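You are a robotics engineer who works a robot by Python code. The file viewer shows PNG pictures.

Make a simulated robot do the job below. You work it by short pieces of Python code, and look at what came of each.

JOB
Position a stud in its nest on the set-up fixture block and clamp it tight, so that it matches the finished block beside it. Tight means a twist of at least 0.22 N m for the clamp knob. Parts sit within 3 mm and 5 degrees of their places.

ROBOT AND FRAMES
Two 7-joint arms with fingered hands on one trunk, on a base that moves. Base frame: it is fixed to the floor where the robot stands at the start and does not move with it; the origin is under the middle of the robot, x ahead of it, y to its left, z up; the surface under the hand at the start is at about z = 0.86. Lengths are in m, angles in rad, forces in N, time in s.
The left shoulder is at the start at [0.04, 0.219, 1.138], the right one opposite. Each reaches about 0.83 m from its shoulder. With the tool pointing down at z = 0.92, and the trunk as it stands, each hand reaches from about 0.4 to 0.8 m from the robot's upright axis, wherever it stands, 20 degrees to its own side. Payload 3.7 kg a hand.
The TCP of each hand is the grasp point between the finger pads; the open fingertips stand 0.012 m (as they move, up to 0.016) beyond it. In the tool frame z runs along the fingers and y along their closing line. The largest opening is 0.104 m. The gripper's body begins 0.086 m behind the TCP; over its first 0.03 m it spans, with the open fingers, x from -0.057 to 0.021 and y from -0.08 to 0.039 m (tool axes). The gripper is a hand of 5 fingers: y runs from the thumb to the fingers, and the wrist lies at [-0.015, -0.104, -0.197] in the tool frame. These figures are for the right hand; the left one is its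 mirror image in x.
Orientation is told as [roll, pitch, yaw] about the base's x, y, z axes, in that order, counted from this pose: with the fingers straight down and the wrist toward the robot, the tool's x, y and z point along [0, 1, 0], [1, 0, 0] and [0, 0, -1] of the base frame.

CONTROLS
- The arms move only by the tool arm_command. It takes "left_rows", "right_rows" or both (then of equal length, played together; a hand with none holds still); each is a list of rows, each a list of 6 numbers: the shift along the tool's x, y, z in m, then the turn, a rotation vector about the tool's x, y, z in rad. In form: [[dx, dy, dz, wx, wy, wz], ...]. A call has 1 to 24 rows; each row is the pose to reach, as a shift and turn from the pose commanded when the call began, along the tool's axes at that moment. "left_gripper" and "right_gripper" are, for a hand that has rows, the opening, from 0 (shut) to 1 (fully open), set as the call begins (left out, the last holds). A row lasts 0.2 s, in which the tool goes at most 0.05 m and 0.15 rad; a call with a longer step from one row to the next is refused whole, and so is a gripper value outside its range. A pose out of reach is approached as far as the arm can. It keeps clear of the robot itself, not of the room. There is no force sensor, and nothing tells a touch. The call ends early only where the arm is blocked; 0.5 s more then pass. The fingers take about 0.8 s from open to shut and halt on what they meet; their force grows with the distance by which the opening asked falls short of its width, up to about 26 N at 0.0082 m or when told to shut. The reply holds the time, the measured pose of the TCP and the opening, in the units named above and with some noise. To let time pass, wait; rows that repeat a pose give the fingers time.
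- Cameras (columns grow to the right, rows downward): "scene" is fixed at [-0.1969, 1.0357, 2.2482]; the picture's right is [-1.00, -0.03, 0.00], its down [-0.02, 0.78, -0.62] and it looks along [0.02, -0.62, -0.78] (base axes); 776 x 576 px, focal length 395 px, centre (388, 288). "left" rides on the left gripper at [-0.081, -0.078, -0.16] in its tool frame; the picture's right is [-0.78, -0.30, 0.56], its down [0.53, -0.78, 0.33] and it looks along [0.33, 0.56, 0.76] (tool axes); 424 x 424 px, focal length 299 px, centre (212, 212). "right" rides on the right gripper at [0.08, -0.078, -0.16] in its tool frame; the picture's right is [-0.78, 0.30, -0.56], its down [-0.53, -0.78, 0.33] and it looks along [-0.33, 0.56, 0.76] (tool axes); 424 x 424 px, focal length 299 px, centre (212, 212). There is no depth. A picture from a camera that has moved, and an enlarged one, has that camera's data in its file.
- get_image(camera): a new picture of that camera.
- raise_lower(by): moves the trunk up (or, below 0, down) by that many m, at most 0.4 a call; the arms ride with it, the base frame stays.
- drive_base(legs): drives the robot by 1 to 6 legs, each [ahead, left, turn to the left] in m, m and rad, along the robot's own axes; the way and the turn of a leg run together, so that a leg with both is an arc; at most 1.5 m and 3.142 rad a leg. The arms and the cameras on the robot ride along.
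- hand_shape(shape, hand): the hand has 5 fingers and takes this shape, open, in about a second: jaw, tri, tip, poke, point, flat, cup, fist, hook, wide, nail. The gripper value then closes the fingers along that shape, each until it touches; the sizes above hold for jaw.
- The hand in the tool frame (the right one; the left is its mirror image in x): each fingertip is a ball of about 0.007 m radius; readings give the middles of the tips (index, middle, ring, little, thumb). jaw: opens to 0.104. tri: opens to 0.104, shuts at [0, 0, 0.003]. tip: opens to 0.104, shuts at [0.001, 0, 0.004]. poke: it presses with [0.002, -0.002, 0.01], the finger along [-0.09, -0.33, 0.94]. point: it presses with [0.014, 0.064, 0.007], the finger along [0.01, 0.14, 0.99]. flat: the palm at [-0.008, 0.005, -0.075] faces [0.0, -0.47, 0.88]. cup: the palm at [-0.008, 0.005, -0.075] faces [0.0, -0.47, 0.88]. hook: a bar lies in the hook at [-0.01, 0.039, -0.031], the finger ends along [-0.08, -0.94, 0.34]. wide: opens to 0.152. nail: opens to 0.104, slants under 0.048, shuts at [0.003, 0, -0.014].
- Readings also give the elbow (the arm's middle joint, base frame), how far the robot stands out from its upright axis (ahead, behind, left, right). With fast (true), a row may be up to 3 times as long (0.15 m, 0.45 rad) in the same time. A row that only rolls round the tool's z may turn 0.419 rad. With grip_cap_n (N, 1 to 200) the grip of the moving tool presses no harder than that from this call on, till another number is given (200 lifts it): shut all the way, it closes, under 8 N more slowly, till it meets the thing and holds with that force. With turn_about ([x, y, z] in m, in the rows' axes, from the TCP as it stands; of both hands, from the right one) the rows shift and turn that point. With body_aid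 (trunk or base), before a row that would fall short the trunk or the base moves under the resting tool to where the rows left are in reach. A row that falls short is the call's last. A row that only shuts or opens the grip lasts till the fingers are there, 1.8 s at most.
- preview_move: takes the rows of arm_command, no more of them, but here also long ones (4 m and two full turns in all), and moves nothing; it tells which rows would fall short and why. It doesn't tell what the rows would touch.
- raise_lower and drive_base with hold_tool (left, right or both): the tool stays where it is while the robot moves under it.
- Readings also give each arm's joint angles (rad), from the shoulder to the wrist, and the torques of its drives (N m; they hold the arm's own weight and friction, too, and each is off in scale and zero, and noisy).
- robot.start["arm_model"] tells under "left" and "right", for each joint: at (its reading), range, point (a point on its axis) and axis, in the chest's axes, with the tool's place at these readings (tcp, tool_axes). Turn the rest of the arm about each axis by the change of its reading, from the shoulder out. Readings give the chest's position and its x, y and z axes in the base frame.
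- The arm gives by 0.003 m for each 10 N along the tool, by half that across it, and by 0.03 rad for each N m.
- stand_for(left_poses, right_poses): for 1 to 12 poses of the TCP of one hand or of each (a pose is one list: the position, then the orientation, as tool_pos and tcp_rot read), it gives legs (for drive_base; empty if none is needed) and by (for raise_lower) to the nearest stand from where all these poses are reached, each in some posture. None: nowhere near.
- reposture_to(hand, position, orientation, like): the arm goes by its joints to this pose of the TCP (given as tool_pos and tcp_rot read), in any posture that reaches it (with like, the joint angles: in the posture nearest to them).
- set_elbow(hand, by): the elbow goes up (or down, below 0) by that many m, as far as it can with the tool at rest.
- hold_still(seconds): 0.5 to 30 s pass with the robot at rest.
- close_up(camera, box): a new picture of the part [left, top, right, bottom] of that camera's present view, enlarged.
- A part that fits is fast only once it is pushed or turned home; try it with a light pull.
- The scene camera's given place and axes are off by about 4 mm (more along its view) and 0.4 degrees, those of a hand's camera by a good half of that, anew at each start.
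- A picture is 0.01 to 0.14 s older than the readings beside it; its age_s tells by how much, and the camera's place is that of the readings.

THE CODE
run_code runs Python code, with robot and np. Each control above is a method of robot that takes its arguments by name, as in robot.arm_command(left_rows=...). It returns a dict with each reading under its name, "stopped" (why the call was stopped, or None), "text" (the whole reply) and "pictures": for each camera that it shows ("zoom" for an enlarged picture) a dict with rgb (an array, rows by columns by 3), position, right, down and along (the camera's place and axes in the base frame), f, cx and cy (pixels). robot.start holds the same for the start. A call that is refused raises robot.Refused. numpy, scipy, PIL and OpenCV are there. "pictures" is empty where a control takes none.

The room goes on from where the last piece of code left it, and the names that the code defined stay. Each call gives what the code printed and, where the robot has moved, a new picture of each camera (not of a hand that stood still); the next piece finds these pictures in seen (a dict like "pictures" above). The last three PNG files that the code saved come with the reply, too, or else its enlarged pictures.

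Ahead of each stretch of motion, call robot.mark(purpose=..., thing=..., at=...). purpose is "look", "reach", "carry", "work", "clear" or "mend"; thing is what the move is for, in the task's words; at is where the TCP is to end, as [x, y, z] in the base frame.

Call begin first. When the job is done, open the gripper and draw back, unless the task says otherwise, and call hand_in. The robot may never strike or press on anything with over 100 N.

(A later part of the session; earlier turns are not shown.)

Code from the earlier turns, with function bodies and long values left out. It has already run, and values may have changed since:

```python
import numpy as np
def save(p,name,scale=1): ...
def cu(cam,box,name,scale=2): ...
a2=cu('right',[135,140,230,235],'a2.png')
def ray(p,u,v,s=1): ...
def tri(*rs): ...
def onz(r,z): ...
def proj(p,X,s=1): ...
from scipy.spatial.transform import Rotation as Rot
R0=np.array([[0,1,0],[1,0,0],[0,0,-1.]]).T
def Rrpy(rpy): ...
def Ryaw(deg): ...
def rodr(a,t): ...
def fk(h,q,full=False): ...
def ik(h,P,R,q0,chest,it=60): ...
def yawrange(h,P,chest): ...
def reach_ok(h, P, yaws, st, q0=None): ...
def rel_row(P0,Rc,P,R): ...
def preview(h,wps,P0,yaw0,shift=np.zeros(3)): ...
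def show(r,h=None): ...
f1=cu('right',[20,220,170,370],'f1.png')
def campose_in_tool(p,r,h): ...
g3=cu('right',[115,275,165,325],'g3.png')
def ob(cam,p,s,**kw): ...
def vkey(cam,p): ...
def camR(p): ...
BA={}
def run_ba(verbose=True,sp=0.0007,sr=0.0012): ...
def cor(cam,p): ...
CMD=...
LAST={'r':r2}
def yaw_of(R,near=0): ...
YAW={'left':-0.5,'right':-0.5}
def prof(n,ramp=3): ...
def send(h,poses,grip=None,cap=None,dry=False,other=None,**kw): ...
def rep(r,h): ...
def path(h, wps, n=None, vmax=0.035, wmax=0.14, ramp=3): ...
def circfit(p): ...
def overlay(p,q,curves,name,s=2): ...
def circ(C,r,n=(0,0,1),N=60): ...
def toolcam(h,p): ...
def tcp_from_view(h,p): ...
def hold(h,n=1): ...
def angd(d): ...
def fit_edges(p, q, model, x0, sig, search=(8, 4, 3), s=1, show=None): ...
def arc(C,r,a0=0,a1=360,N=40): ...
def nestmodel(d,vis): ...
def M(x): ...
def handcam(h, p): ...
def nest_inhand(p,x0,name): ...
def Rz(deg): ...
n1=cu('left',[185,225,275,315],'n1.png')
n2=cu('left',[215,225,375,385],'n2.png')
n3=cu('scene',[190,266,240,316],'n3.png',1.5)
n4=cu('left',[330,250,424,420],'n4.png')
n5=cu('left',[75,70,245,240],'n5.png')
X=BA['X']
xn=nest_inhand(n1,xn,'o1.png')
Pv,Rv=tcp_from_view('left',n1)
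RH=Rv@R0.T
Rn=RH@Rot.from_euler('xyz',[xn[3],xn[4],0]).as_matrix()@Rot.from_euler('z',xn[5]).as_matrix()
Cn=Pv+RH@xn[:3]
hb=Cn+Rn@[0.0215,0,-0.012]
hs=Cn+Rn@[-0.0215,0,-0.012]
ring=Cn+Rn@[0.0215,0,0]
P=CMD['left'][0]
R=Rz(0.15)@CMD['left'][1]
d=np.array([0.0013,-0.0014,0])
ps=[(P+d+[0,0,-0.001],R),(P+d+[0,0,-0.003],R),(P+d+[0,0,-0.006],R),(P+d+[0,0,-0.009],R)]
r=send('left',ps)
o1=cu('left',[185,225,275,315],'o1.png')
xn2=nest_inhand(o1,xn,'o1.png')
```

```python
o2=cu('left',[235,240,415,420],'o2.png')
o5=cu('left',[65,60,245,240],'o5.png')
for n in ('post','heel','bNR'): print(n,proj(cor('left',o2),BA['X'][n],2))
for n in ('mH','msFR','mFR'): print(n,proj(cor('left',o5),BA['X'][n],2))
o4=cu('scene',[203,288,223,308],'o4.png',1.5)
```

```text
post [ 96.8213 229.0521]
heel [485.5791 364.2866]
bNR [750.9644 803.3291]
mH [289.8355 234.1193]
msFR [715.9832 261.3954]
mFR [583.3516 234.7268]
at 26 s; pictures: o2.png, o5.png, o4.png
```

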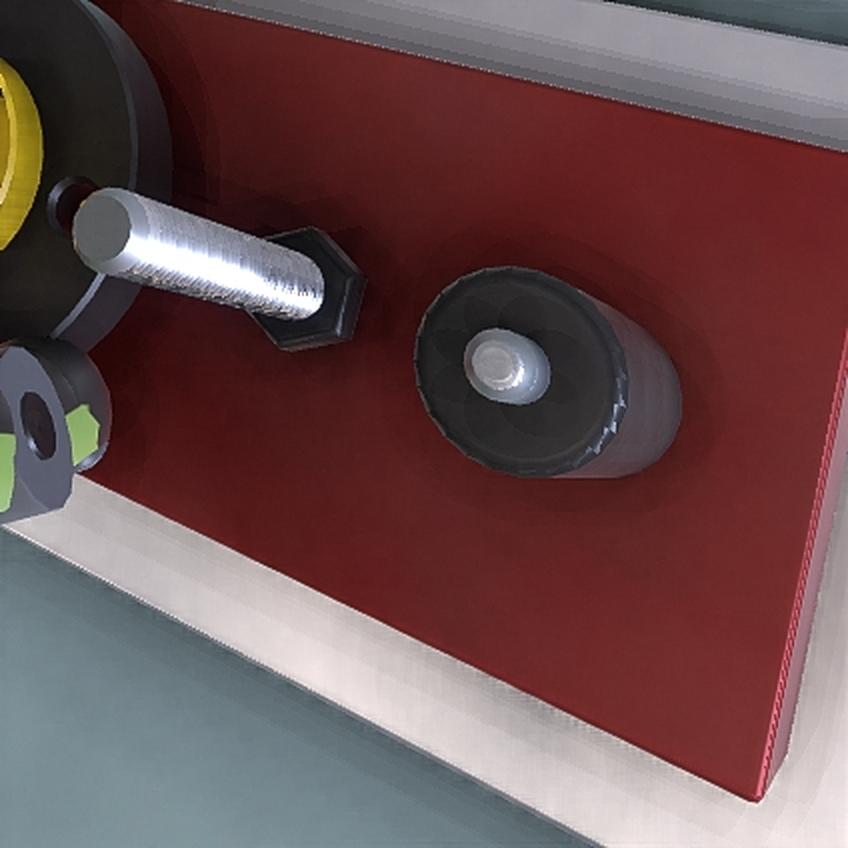

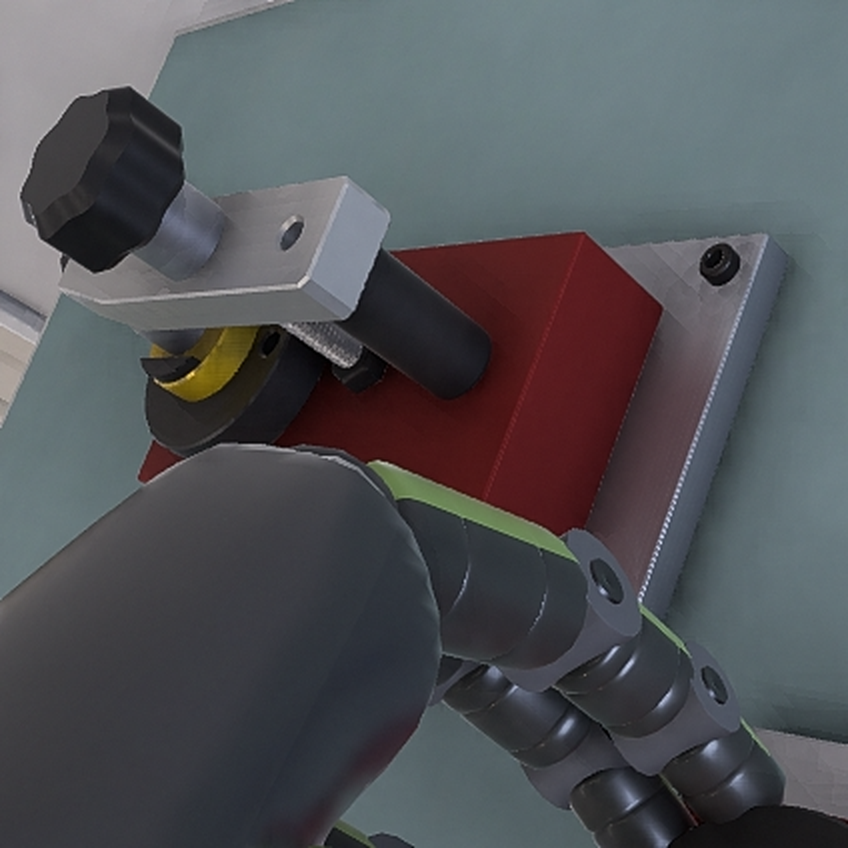

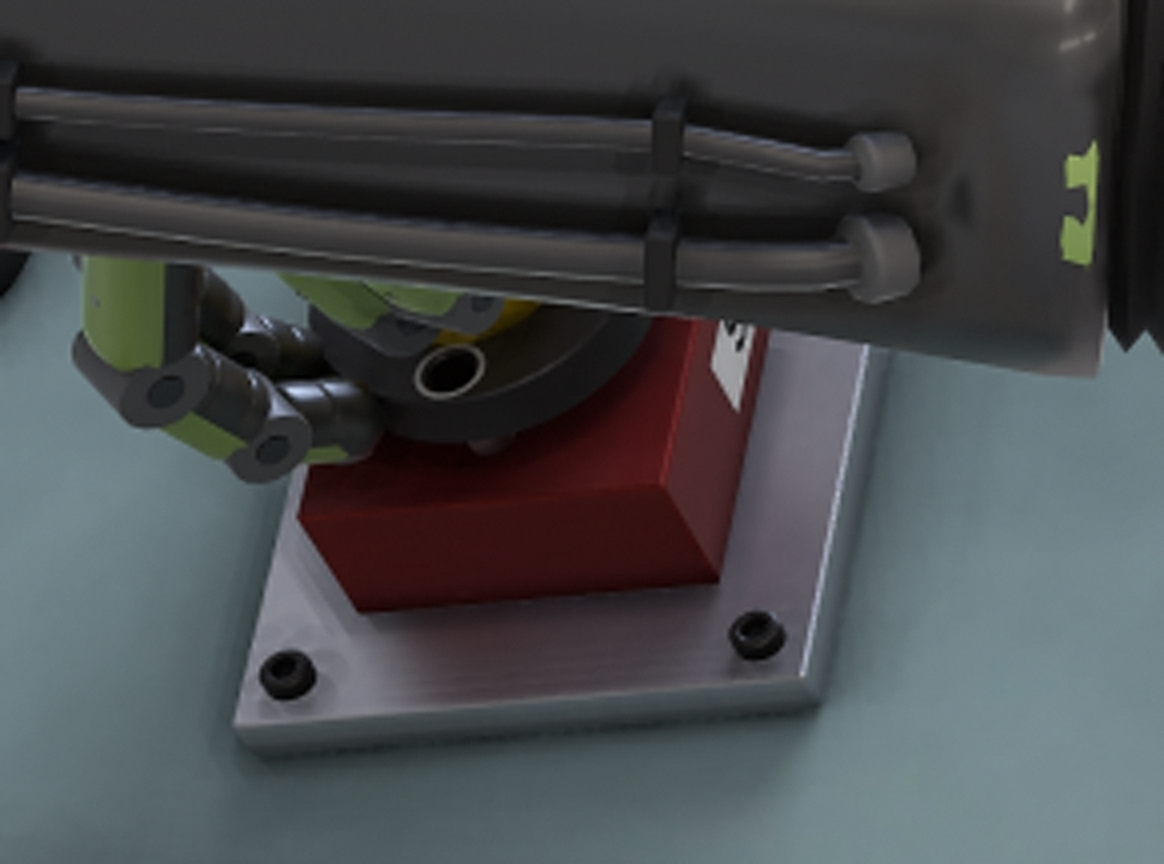

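```python
ob('left',o2,2,post=(103,228),heel=(492,362),bNR=(758,801))
ob('left',o5,2,mH=(291,233),mFR=(584,233),msFR=(716,260),mN2=(60,291),mNL=(138,478))
run_ba(verbose=['pinB','pinS','post','heel'])
def nest_state(p,xn):
    X=BA['X']
    Pv,Rv=tcp_from_view('left',p);print('tcp by view',Pv,'off',Pv-CMD['left'][0])
    RH=Rv@R0.T
    Rn=RH@Rot.from_euler('xyz',[xn[3],xn[4],0]).as_matrix()@Rot.from_euler('z',xn[5]).as_matrix();Cn=Pv+RH@xn[:3]
    hb=Cn+Rn@[0.0215,0,-0.012];hs=Cn+Rn@[-0.0215,0,-0.012]
    print('holes-pins',hb-X['pinB'],hs-X['pinS'],'tilt',Rn[:,2],'ang',angd(Rn[:,0]));return Cn,Rn
Cn,Rn=nest_state(o1,xn2);ring=Cn+Rn@[0.0215,0,0];c0=cor('left',o1)['position']
print(tri(ray(cor('scene',o4),450,371,1.5),(c0,(ring-c0)/np.linalg.norm(ring-c0))),ring)
```

```text
rms px 0.7542081706792305
left [-0.0025  0.0004  0.0019  0.0034 -0.005   0.0005] [0.0014 0.001  0.0016 0.002  0.0021 0.0019]
right [ 0.001   0.0013 -0.0002 -0.0032  0.0008 -0.0001] [0.0015 0.0015 0.0017 0.0026 0.0026 0.0025]
scene [-0.0009  0.0001  0.0001 -0.0053 -0.0017  0.0053] [0.0031 0.0033 0.0038 0.0019 0.0019 0.0024]
pinB [0.596  0.0439 0.9103] [0.0007 0.0006 0.0022]
pinS [0.6015 0.0014 0.9096] [0.0006 0.0006 0.0022]
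post [ 0.6044 -0.0228  0.9576] [0.0006 0.0006 0.0021]
heel [ 0.6083 -0.0545  0.9446] [0.0007 0.0007 0.0022]
tcp by view [0.6021 0.0244 0.9186] off [-0.0005 -0.0018  0.0013]
holes-pins [ 0.0008  0.0004 -0.0033] [ 0.0003  0.0002 -0.003 ] tilt [ 0.018  -0.0082  0.9998] ang 96.61671847483434
(array([0.5972, 0.0435, 0.9199]), [7.154408478625947e-05, 7.154408478614632e-05]) [0.597  0.0442 0.9191]
at 26 s; pictures: none, as the robot has not moved
```

```python
P=CMD['left'][0];R=Rz(0.3)@CMD['left'][1]
d=np.array([-0.0008,-0.0002,0])
ps=[(P+d+[0,0,-0.001],R),(P+d+[0,0,-0.003],R),(P+d+[0,0,-0.005],R),(P+d+[0,0,-0.007],R)]
r=send('left',ps);print(r['left_joint torques'],r['left_fingertips'])
p1=cu('left',[185,225,275,315],'p1.png')
xn3=nest_inhand(p1,xn2,'p1.png');print(xn3,np.degrees(xn3[3:]))
p2=cu('left',[235,244,415,424],'p2.png')
p4=cu('scene',[203,288,223,308],'p4.png',1.5)
```

```text
t=27.2 stop=None left pos [0.6016 0.0248 0.9113] dP(mm) [-0.2 -1.2  1.1] dR(mrad) [-1.1  3.4  0.3] yaw 50.9 open 0.0467
[14.16, 0.31, 3.66, -0.8, -0.65, -0.71, 0.08] [[-0.0082, 0.0286, 0.0038], [0.0086, 0.0289, 0.004], [0.025, -0.0045, -0.0651], [0.0369, -0.0062, -0.0693], [0.0014, -0.0362, 0.003]]
edge fit med px 0.32 n 238
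[-0.003   0.0012  0.0002 -0.003  -0.004   0.8012] [-0.1727 -0.2293 45.9075]
at 27 s; pictures: scene, left, p1.png, p2.png, p4.png
```

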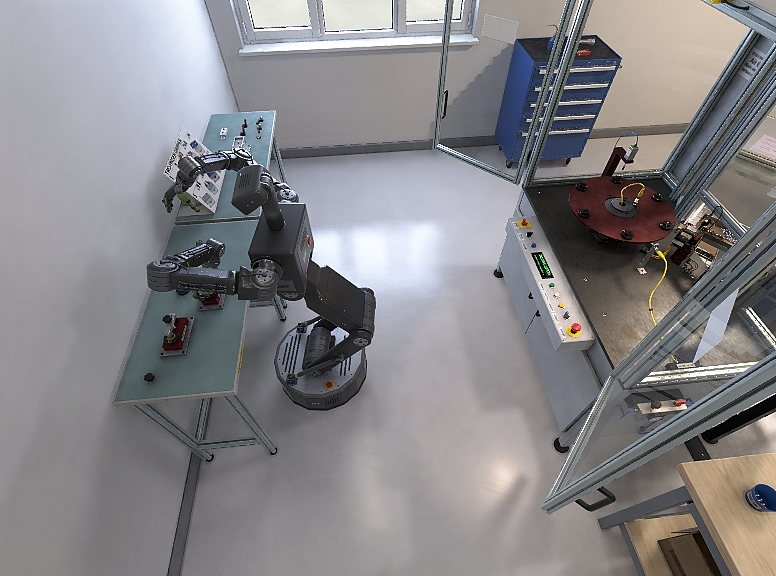

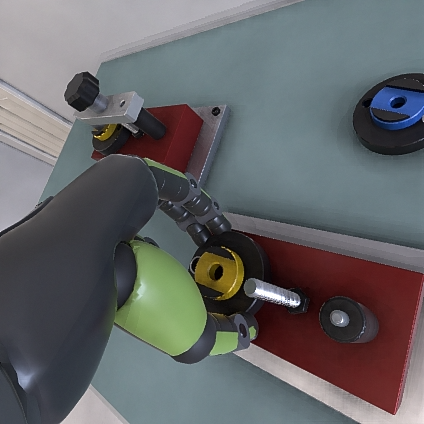

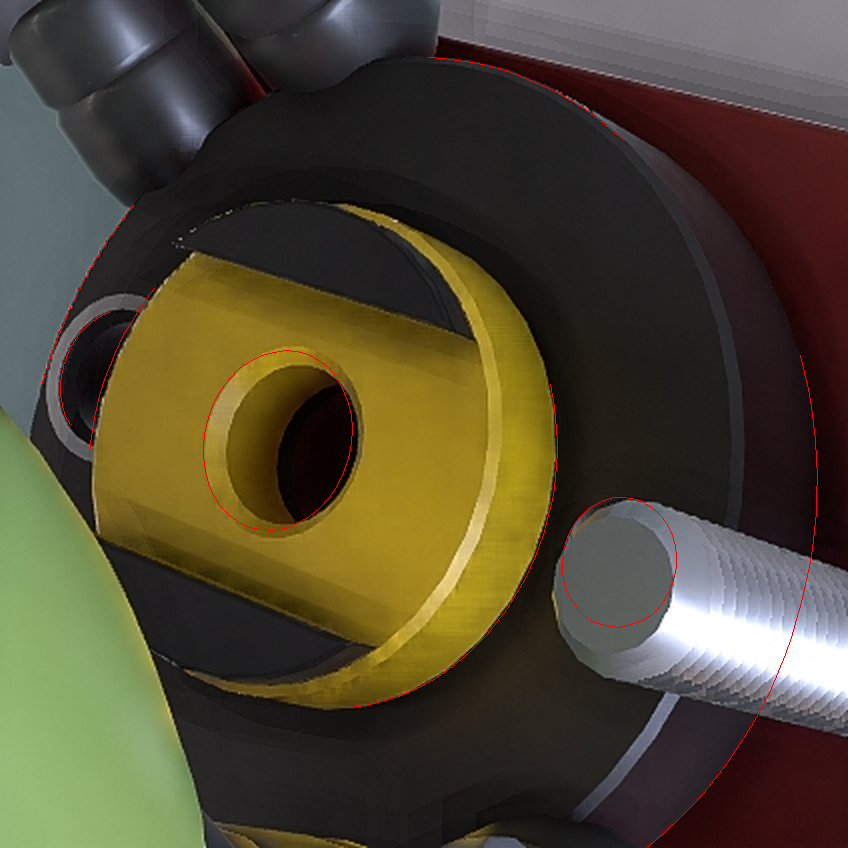

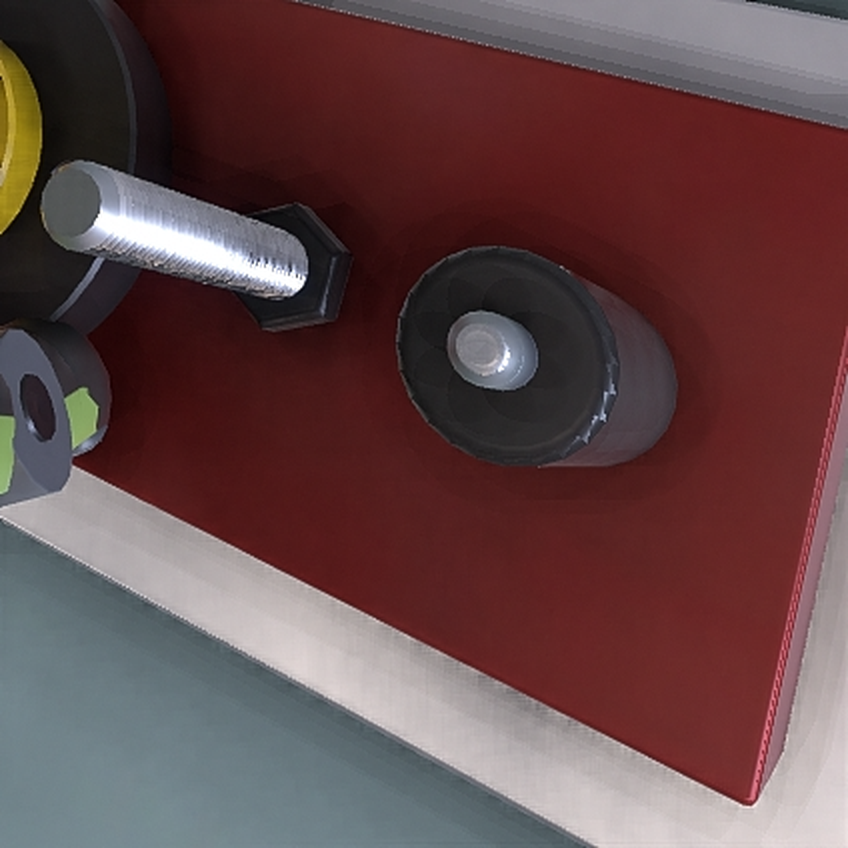

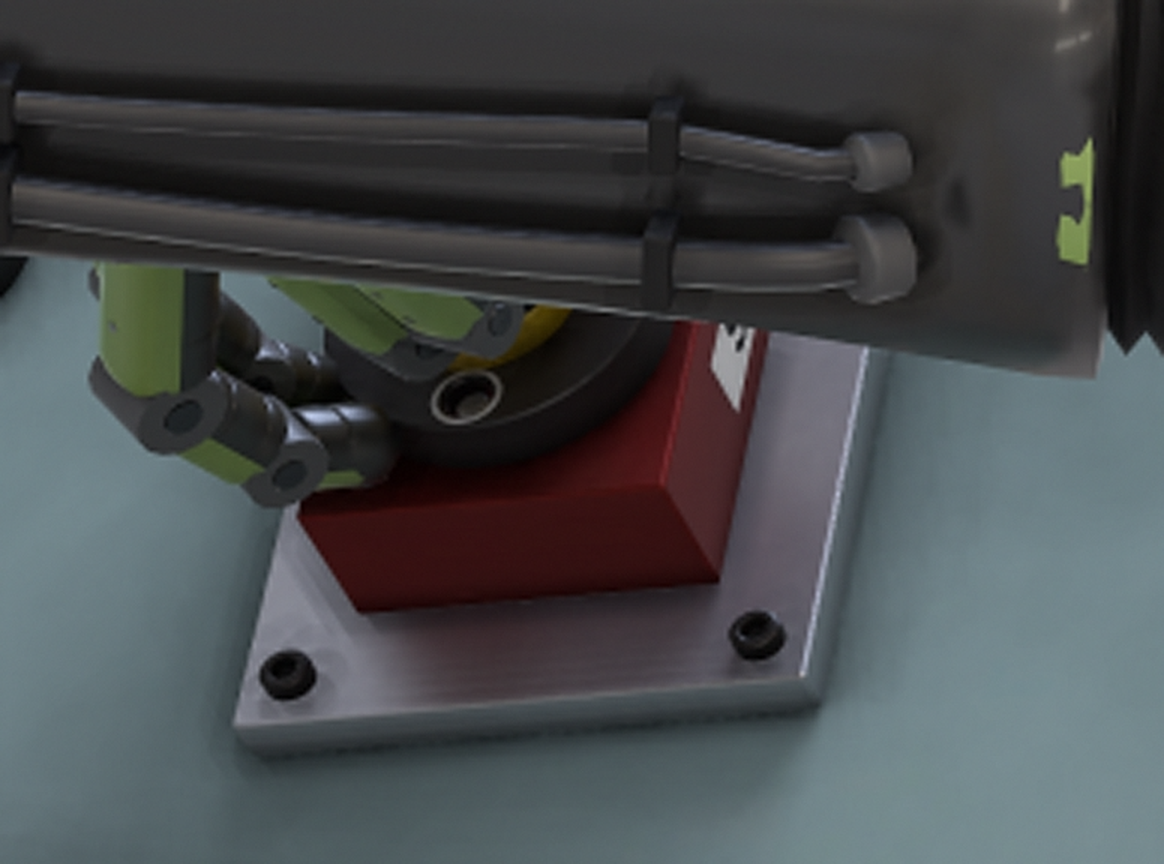

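```python
ob('left',p2,2,post=(71,202),heel=(477,345),bNR=(752,804))
robot.mark(purpose='clear',thing='yellow nest',at=[0.635,0.19,1.06])
r=send('left',hold('left'),grip=0.68)
P=CMD['left'][0]
ps=path('left',[([P[0],P[1],0.96],YAW['left']),([P[0]+0.005,P[1]+0.02,1.02],40),([0.635,0.19,1.06],-40)],wmax=0.145);print(len(ps),[(p.round(3).tolist(),round(yaw_of(R))) for p,R in ps])
pv=send('left',ps,dry=True)
if 'every row' in pv['text']:
    r=send('left',ps);print(r['left_joint angles'])
    q=cor('left',robot.get_image(camera='left')['pictures']['left']);u=proj(q,[0.599,0.01,0.92]);print(u)
    u=np.clip(u,55,369)
    q1=cu('left',[u[0]-55,u[1]-55,u[0]+55,u[1]+55],'q1.png')
    q2=cu('scene',[190,266,240,316],'q2.png',1.5)
```

```text
t=28.5 stop=None left pos [0.6006 0.0254 0.9123] dP(mm) [-1.2 -0.6  2.1] dR(mrad) [0.3 3.6 0.3] yaw 50.9 open 0.074
16 [([0.602, 0.026, 0.919], 51), ([0.602, 0.026, 0.936], 51), ([0.602, 0.028, 0.961], 50), ([0.605, 0.037, 0.994], 45), ([0.608, 0.052, 1.011], 37), ([0.611, 0.066, 1.021], 29), ([0.614, 0.081, 1.027], 21), ([0.616, 0.096, 1.033], 12), ([0.619, 0.11, 1.037], 4), ([0.622, 0.125, 1.042], -4), ([0.625, 0.139, 1.046], -12), ([0.628, 0.154, 1.05], -20), ([0.631, 0.168, 1.054], -28), ([0.633, 0.179, 1.057], -34), ([0.634, 0.186, 1.059], -38), ([0.635, 0.19, 1.06], -40)]
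every row is in reach
left fingertips at the last pose, as now bent (base frame): [[0.662, 0.155, 1.057], [0.674, 0.166, 1.057], [0.645, 0.212, 1.117], [0.651, 0.222, 1.125], [0.6, 0.217, 1.058]]
t=32.8 stop=None left pos [0.6342 0.188  1.0615] dP(mm) [-0.8 -2.   1.5] dR(mrad) [-3.3  5.4  6.1] yaw -39.6 open 0.0726
[2.108, 1.318, -1.791, 2.149, 1.749, -1.114, 0.169]
[401.1394 140.8956]
at 33 s; pictures: scene, left, q1.png, q2.png
```

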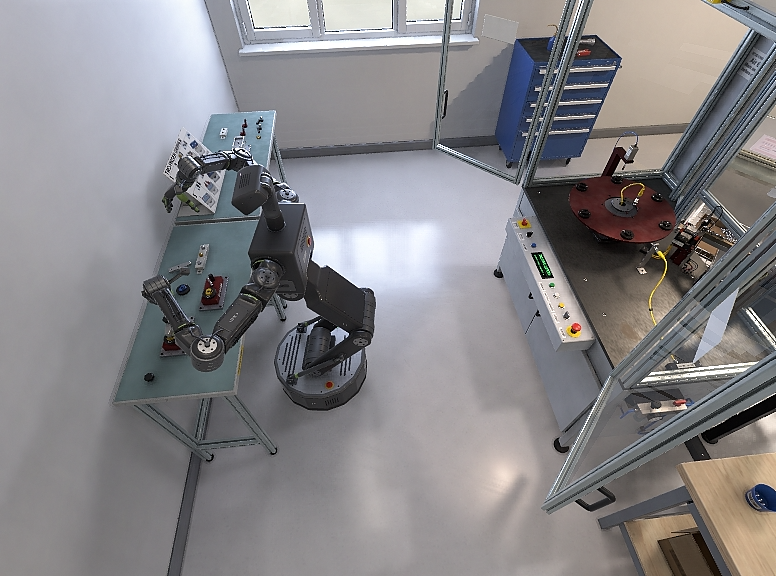

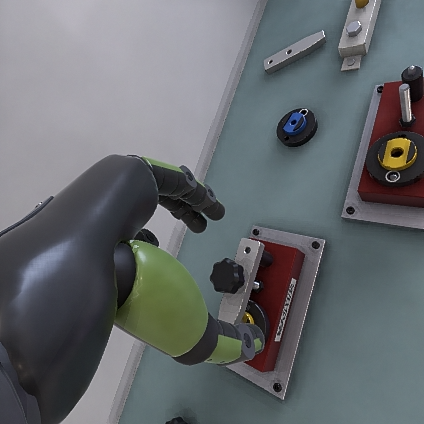

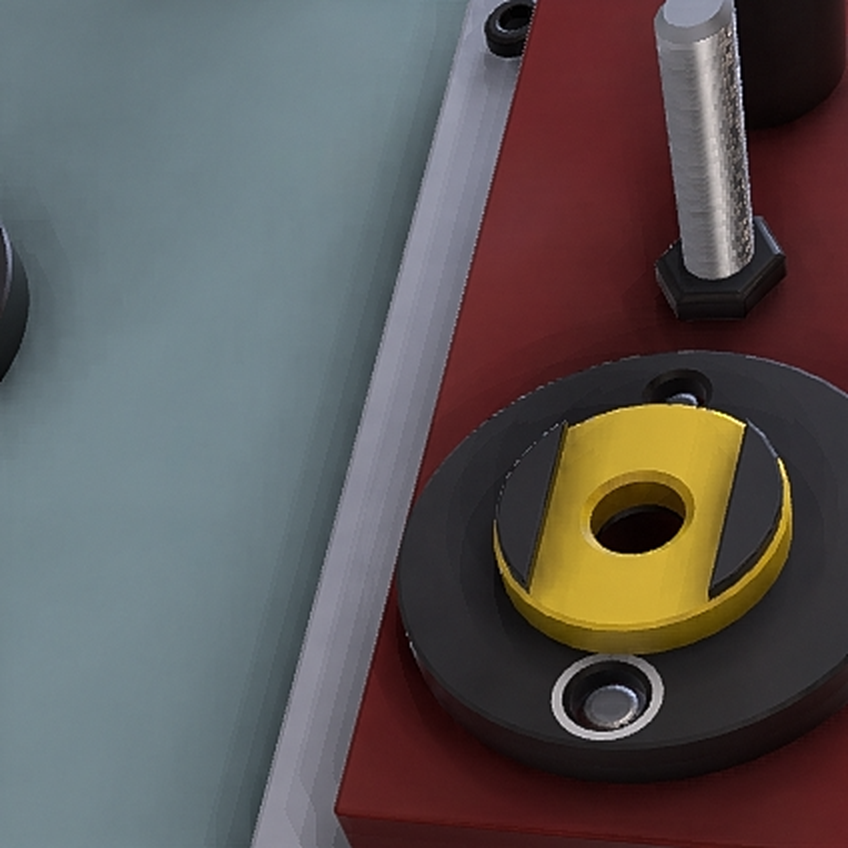

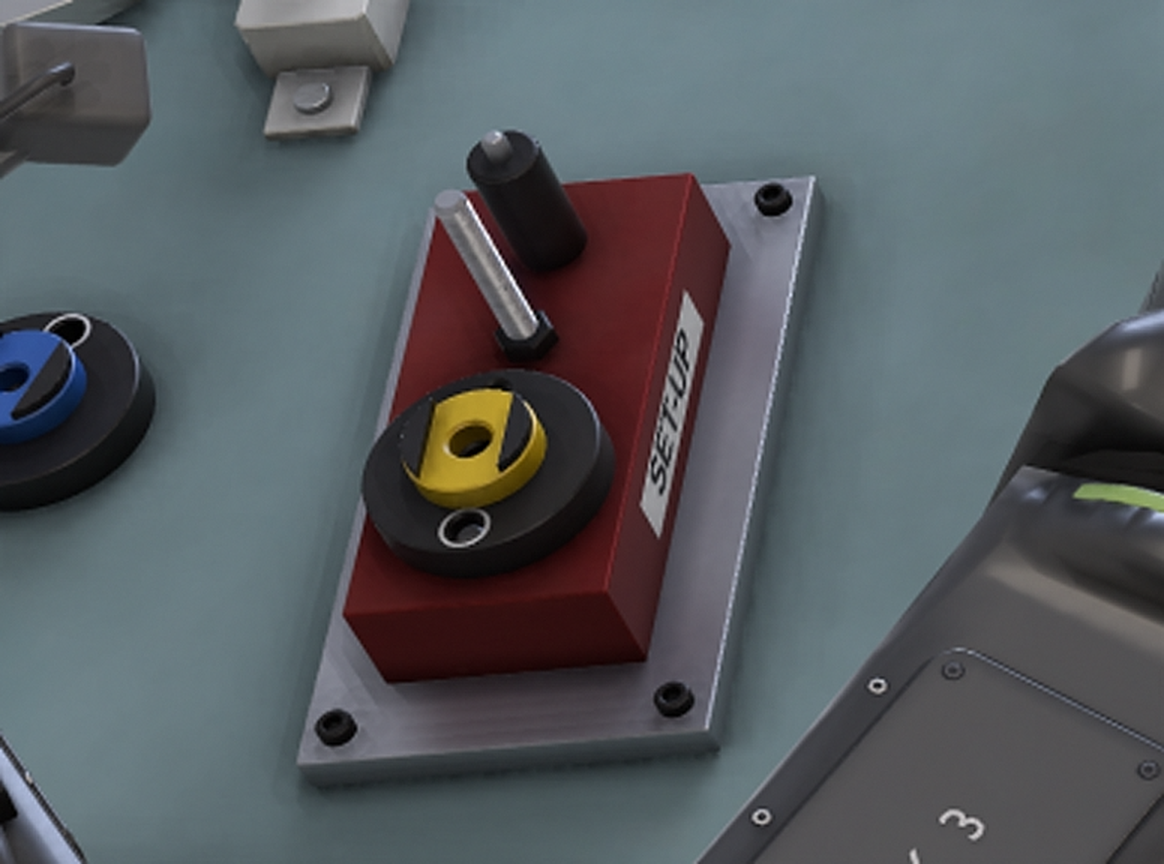

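```python
q3=cu('left',[255,0,385,130],'q3.png')
q4=cu('scene',[194,240,214,260],'q4.png',1.5)
ob('left',q1,2,N=(637,512),NR=(608,696),pinB=(611,704),bFL=(336,812))
ob('scene',q2,1.5,N=(466,438),NR=(464,527))
run_ba(verbose=['N','NR','pinB','pinS','post','heel','hex','rk1','rk2'])
for n in ('stH','stM','stN1','stN2','hex','rk1','blC'): print(n,proj(cor('left',q3),BA['X'][n],2))
```

```text
rms px 0.7440450091746458
left [-0.0026  0.0003  0.002   0.0033 -0.0047  0.0003] [0.0013 0.001  0.0016 0.002  0.002  0.0018]
right [ 0.0011  0.0013 -0.0002 -0.0032  0.0008 -0.0003] [0.0015 0.0015 0.0016 0.0026 0.0026 0.0025]
scene [-0.0009  0.      0.0002 -0.0052 -0.0018  0.0051] [0.0031 0.0033 0.0036 0.0019 0.0018 0.0024]
N [0.5983 0.0243 0.9239] [0.0009 0.0013 0.0029]
NR [0.5958 0.0449 0.9147] [0.0008 0.0011 0.0028]
pinB [0.5961 0.0439 0.9102] [0.0006 0.0005 0.0022]
pinS [0.6015 0.0014 0.9096] [0.0005 0.0005 0.0022]
post [ 0.6044 -0.0229  0.9577] [0.0005 0.0006 0.0021]
heel [ 0.6083 -0.0545  0.9446] [0.0006 0.0006 0.0022]
hex [ 0.7141 -0.1688  0.8905] [0.0011 0.0009 0.0027]
rk1 [ 0.7091 -0.1329  0.8674] [0.0011 0.0008 0.0027]
rk2 [ 0.7302 -0.2999  0.8679] [0.0012 0.0014 0.003 ]
stH [ 97.8734 402.9181]
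stM [218.0923 339.3979]
stN1 [449.6867 237.3905]
stN2 [439.9654 200.717 ]
hex [636.7086 178.8482]
rk1 [621.0195 404.9722]
blC [246.18  798.219]
at 33 s; pictures: q3.png, q4.png
```

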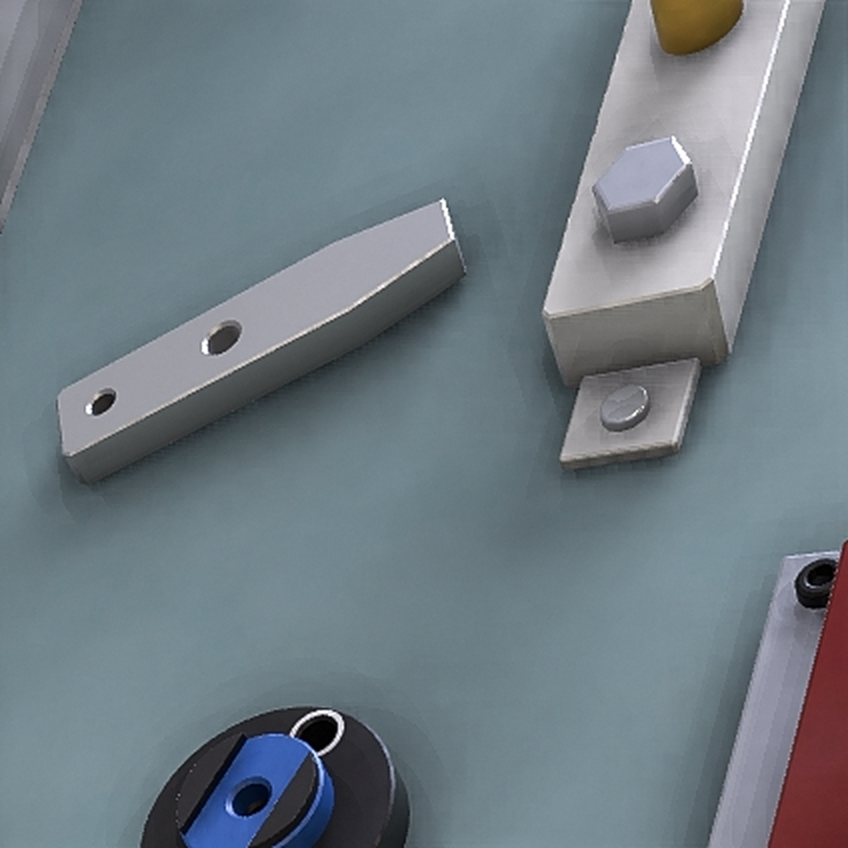

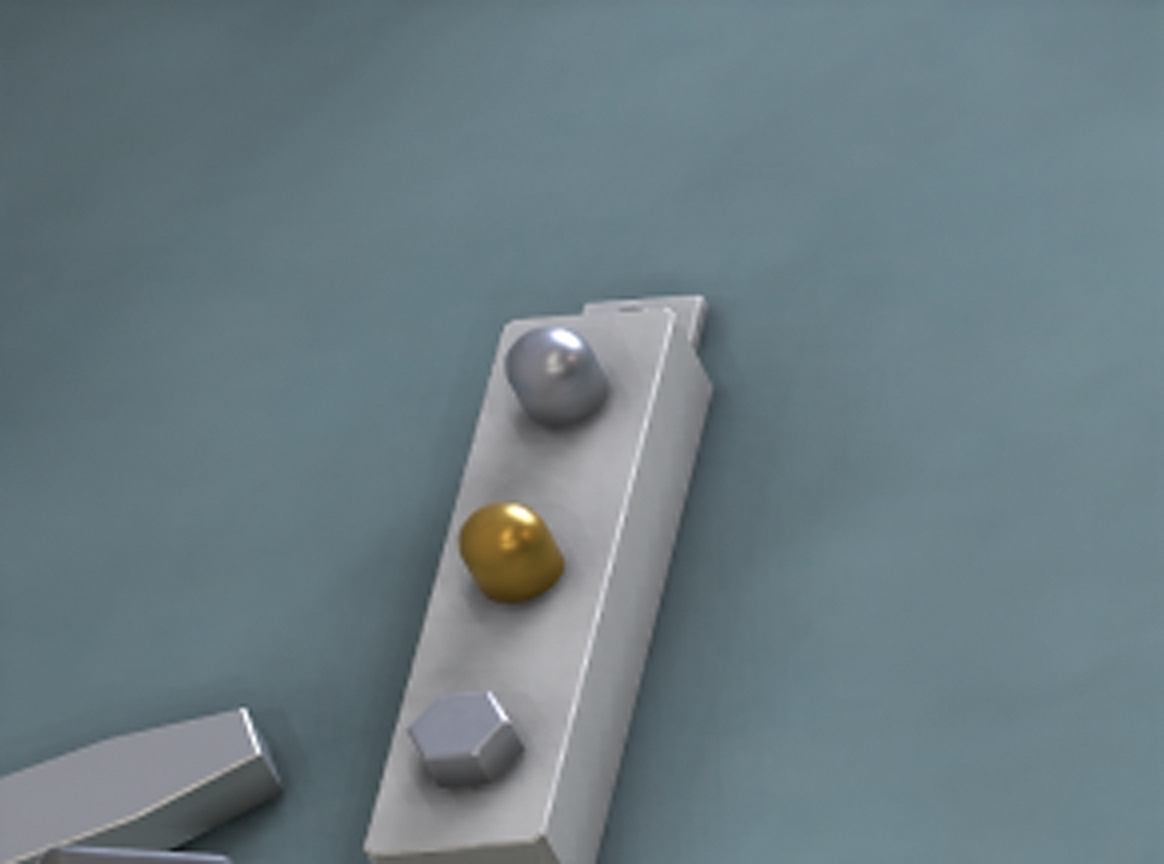

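```python
ob('left',q3,2,stH=(100,402),stM=(221,338),stN1=(454,237),stN2=(443,200),hex=(643,173),rk1=(625,405),blC=(248,797))
ob('scene',q4,1.5,hex=(459,725),rkA=(541,837),rkB=(672,310),rkC=(506,323))
ob('left',q3,2,rkA=(711,281));ob('right',f1,2,rkA=(145,343),rkB=(716,517),rkC=(751,397));ob('right',a2,2,rkA=(171,329),rkB=(746,638))
run_ba(verbose=['N','NR','pinB','hex','rkA','rkB','rkC','stH','stM','stN1','stN2','mR','mFL','bFL'])
X=BA['X']
def on_vert(r,xy):
    o,d=r;t=(np.array(xy[:2])-o[:2])@d[:2]/(d[:2]@d[:2]);return o+t*d
print('ring on pin axis',on_vert(ray(cor('scene',q2),464,527,1.5),X['pinB']),on_vert(ray(cor('left',q1),608,696,2),X['pinB']))
cen=(X['pinB']+X['pinS'])/2
print('bore on centre',cen,on_vert(ray(cor('scene',q2),466,438,1.5),cen),on_vert(ray(cor('left',q1),637,512,2),cen))
def studcurves(C,r,hc,q,axis=np.array([0,0,1.]),base=True):
    v=q['position']-C;v/=np.linalg.norm(v);e1=v-axis*(v@axis);e1/=np.linalg.norm(e1);e2=np.cross(axis,e1)
    t=np.radians(np.linspace(-85,85,30))
    b=C+r*(np.outer(np.cos(t),e1)+np.outer(np.sin(t),e2))
    up=np.cross(v,e2);up*=np.sign(up@axis)
    d=C+hc*axis+r*(np.outer(np.cos(t),up)+np.outer(np.sin(t),e2))
    return [b,d] if base else [d]
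zr=np.mean([X[k][2] for k in('rkA','rkB','rkC')]);print('rack top',zr)
for cam,p,nm in (('right',g3,'s1.png'),('scene',q4,'s2.png')):
    q=cor(cam,p)
    c0=onz(ray(q,*( (377,347,2) if cam=='right' else (557,377,1.5))),zr+0.004)
    xs=fit_edges(p,q,lambda x:studcurves(np.array([x[0],x[1],zr]),x[2],x[3],q),[c0[0],c0[1],0.008,0.007],[.003]*4,search=(12,6,4),show=nm);print(xs)
```

```text
rms px 0.8255493231362767
left [-0.0028  0.0001  0.0016  0.0031 -0.0052  0.    ] [0.0013 0.0009 0.0015 0.0018 0.0018 0.0017]
right [ 0.0009  0.0015  0.     -0.0026  0.001   0.0003] [0.0015 0.0014 0.0016 0.0024 0.0025 0.0023]
scene [-0.0013  0.0004  0.0002 -0.005  -0.0016  0.0055] [0.003  0.0031 0.0035 0.0017 0.0018 0.0023]
N [0.5987 0.024  0.9237] [0.0009 0.0013 0.0029]
NR [0.5961 0.0447 0.9147] [0.0008 0.0011 0.0027]
pinB [0.5963 0.0439 0.9104] [0.0006 0.0005 0.0021]
hex [ 0.7134 -0.1686  0.8921] [0.0009 0.0009 0.0023]
rkA [ 0.6937 -0.1478  0.8838] [0.0009 0.0008 0.0023]
rkB [ 0.7124 -0.2887  0.8832] [0.0013 0.0014 0.0028]
rkC [ 0.7443 -0.2844  0.8835] [0.0014 0.0016 0.003 ]
stH [ 0.8408 -0.1389  0.8738] [0.0012 0.0009 0.0024]
stM [ 0.8134 -0.1553  0.8735] [0.0011 0.0009 0.0024]
stN1 [ 0.7626 -0.1774  0.8736] [0.001  0.0009 0.0024]
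stN2 [ 0.7699 -0.1895  0.8728] [0.0011 0.0009 0.0024]
mR [0.6799 0.2658 0.9127] [0.0005 0.0004 0.0021]
mFL [0.7092 0.2834 0.8996] [0.0007 0.0006 0.0023]
bFL [0.6258 0.0617 0.9004] [0.0006 0.0005 0.0021]
ring on pin axis [0.5966 0.0441 0.9138] [0.5965 0.044  0.9129]
bore on centre [0.5989 0.0226 0.9102] [0.5995 0.0231 0.9223] [0.5992 0.0227 0.9213]
rack top 0.883524107048551
edge fit med px 0.25 n 59
[ 0.7258 -0.2643  0.0081  0.0076]
edge fit med px 0.28 n 60
[ 0.7252 -0.2629  0.0079  0.0096]
at 33 s; pictures: s1.png, s2.png
```

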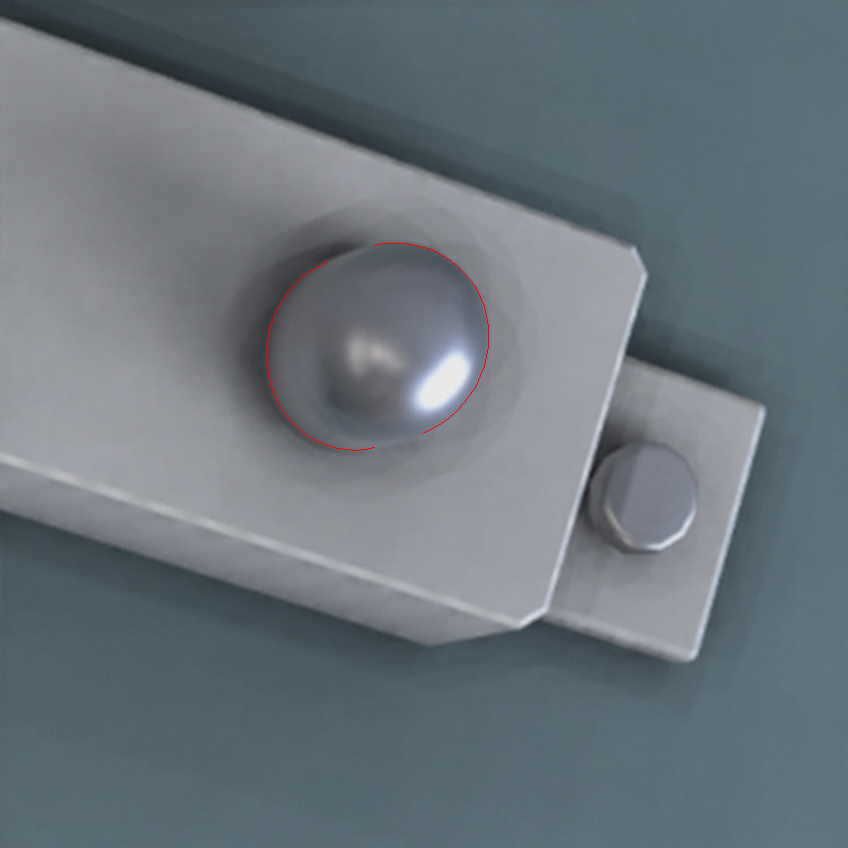

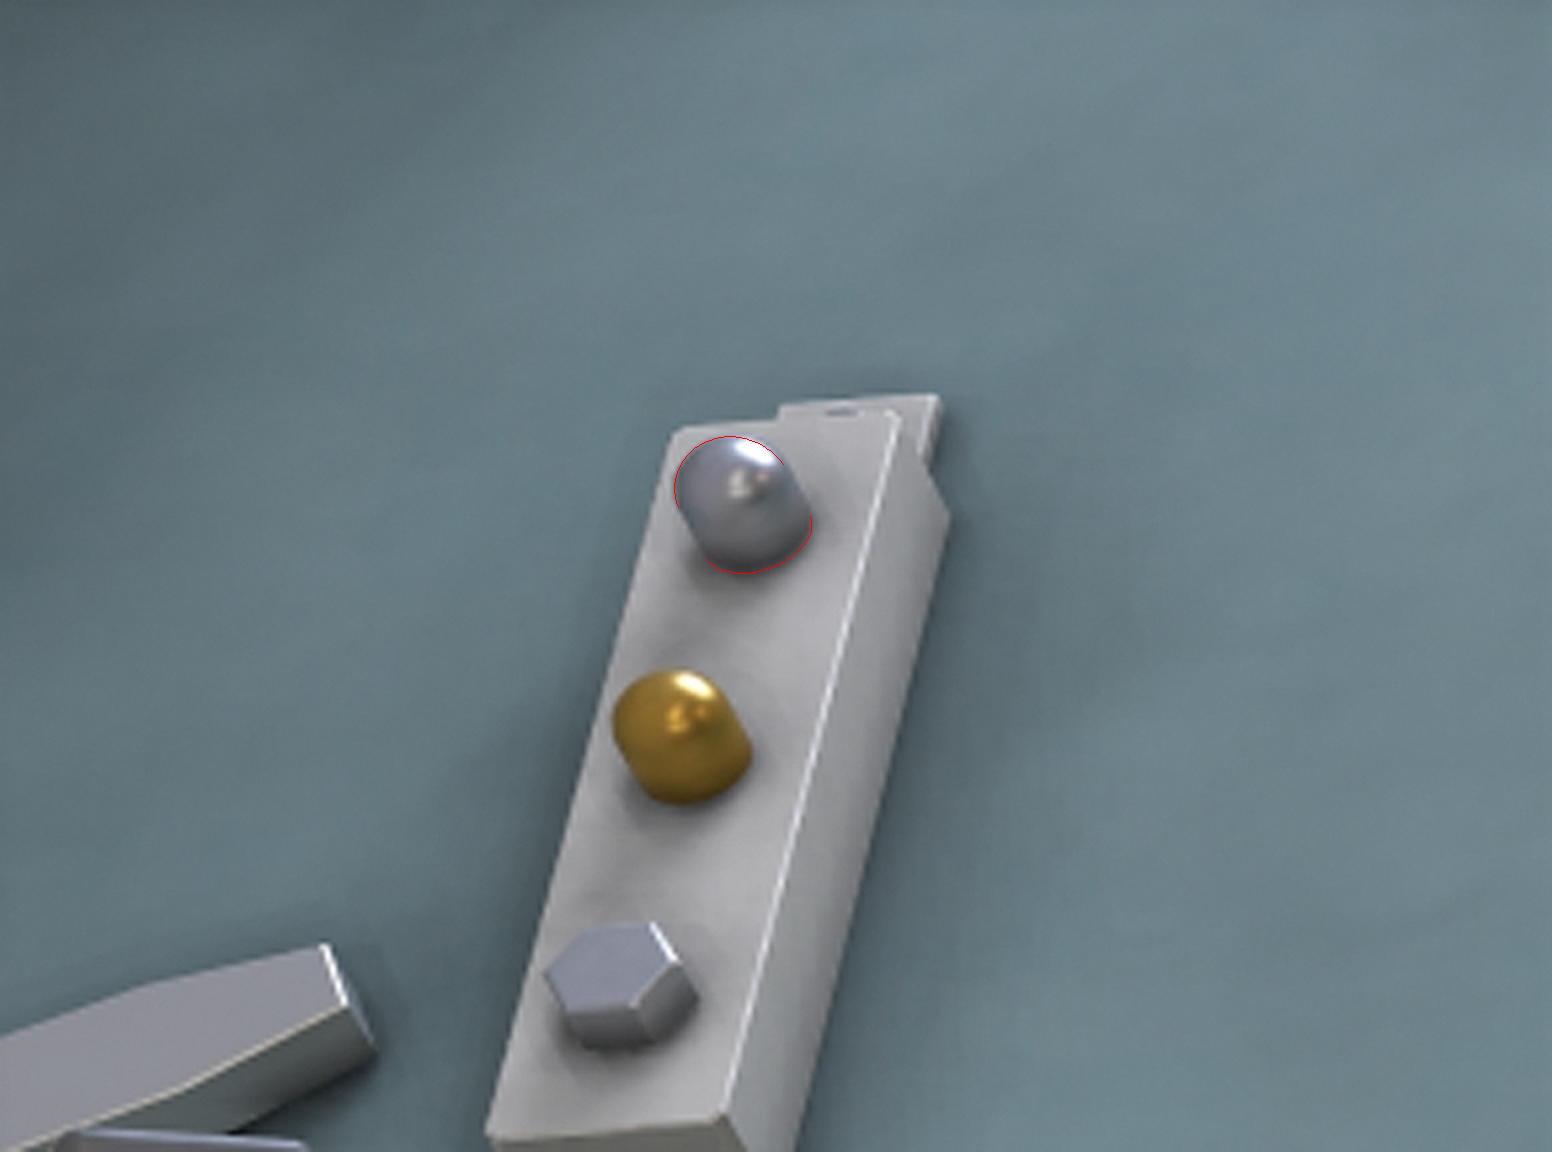

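```python
robot.mark(purpose='reach',thing='stud',at=[0.7257,-0.264,0.8945])
r=robot.hand_shape(shape='tri',hand='right');LAST['r']=r;rep(r,'right')
ps=path('right',[([0.7257,-0.264,1.02],15),([0.7257,-0.264,0.925],15)],vmax=0.04);print(len(ps))
pv=send('right',ps,dry=True)
if 'every row' in pv['text']:
    r=send('right',ps,grip=0.36);print(r['right_joint angles'],r['right_fingertips'])
    s1=cu('right',[130,200,270,340],'s1.png')
```

```text
t=33.7 stop=None right pos [ 0.6912 -0.2164  1.158 ] dP(mm) [ 0.2  0.6 -1. ] dR(mrad) [-2.  1.  0.] yaw -0.5 open 0.1019
10
every row is in reach
right fingertips at the last pose, as now bent (base frame): [[0.778, -0.241, 0.923], [0.784, -0.258, 0.922], [0.724, -0.291, 0.979], [0.725, -0.303, 0.983], [0.667, -0.28, 0.924]]
t=37.0 stop=None right pos [ 0.7247 -0.2644  0.9262] dP(mm) [-1.  -0.4  1.2] dR(mrad) [0.7 1.2 4.2] yaw 15.2 open 0.0377
[1.323, 1.025, -1.365, 1.997, 1.018, -1.127, 0.773] [[0.0092, 0.0252, 0.0042], [-0.0096, 0.0263, 0.0042], [-0.0253, -0.0071, -0.0554], [-0.0371, -0.008, -0.0605], [0.0, -0.027, 0.0025]]
at 37 s; pictures: scene, right, s1.png
```

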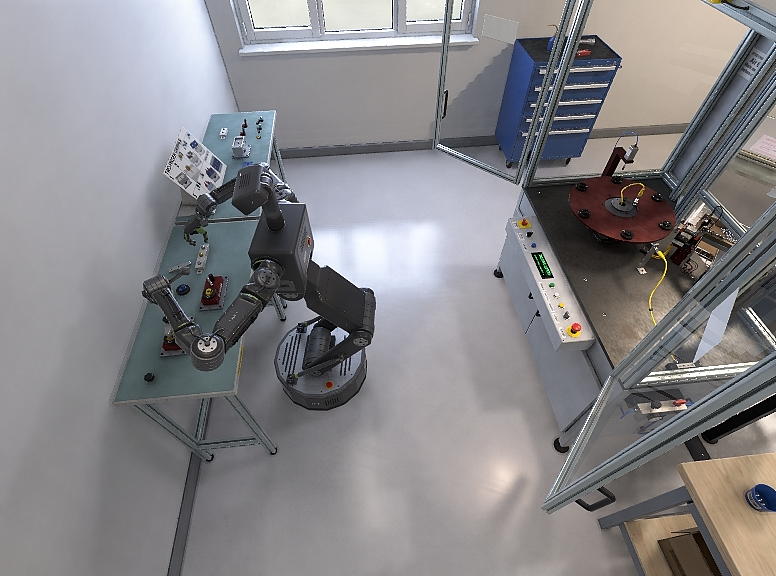

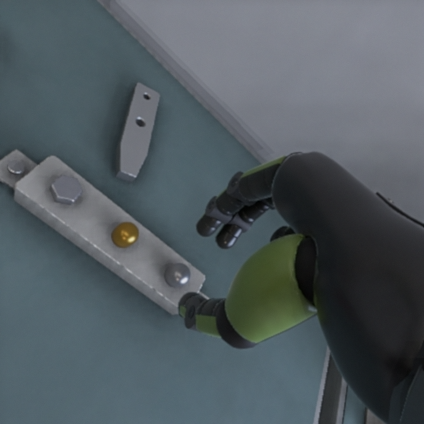

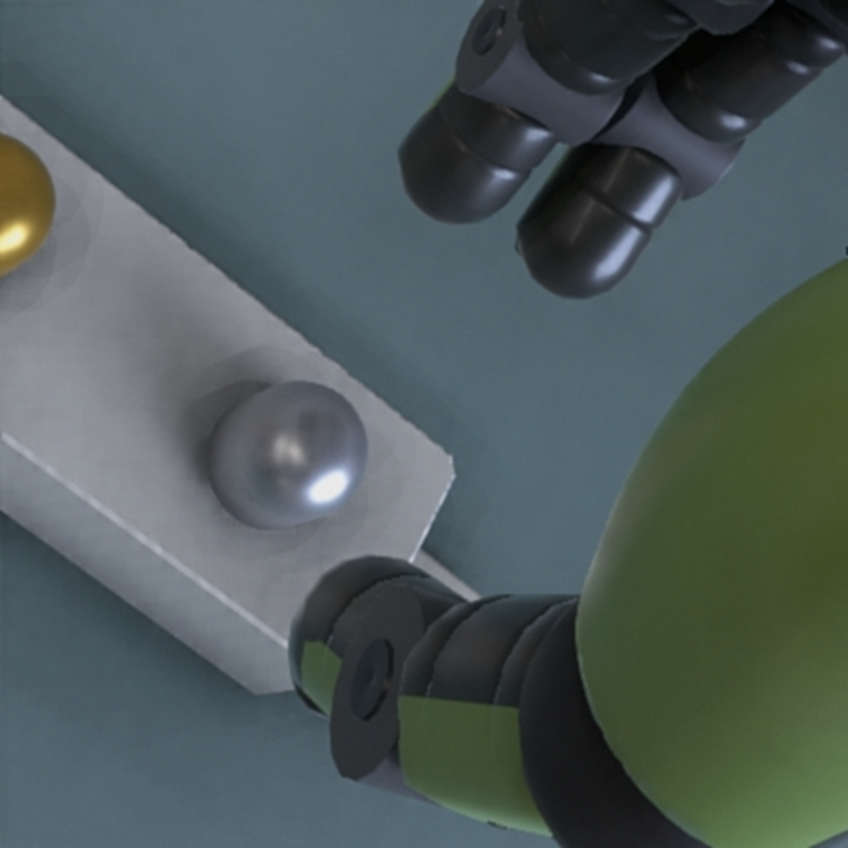

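```python
s2=cu('right',[0,70,190,260],'s2.png')
q=cor('right',s2)
for n in ('stH','stM','stN1','stN2','hex','rk1','rkA'): print(n,proj(q,BA['X'][n],2))
s3=cu('right',[170,190,260,280],'s3.png');t=toolcam('right',s3)
ft=np.array(LAST['r']['right_fingertips'])
overlay(s3,t,[(circ(f,0.0065,f-t['position']),'red') for f in ft[:2]],'s3.png')
```

```text
stH [649.867  113.1191]
stM [622.0543 229.0873]
stN1 [529.0379 443.4879]
stN2 [601.5747 473.2829]
hex [293.7676 520.1869]
rk1 [ 63.0721 425.6754]
rkA [ 54.623  512.4049]
at 37 s; pictures: s2.png, s3.png
```

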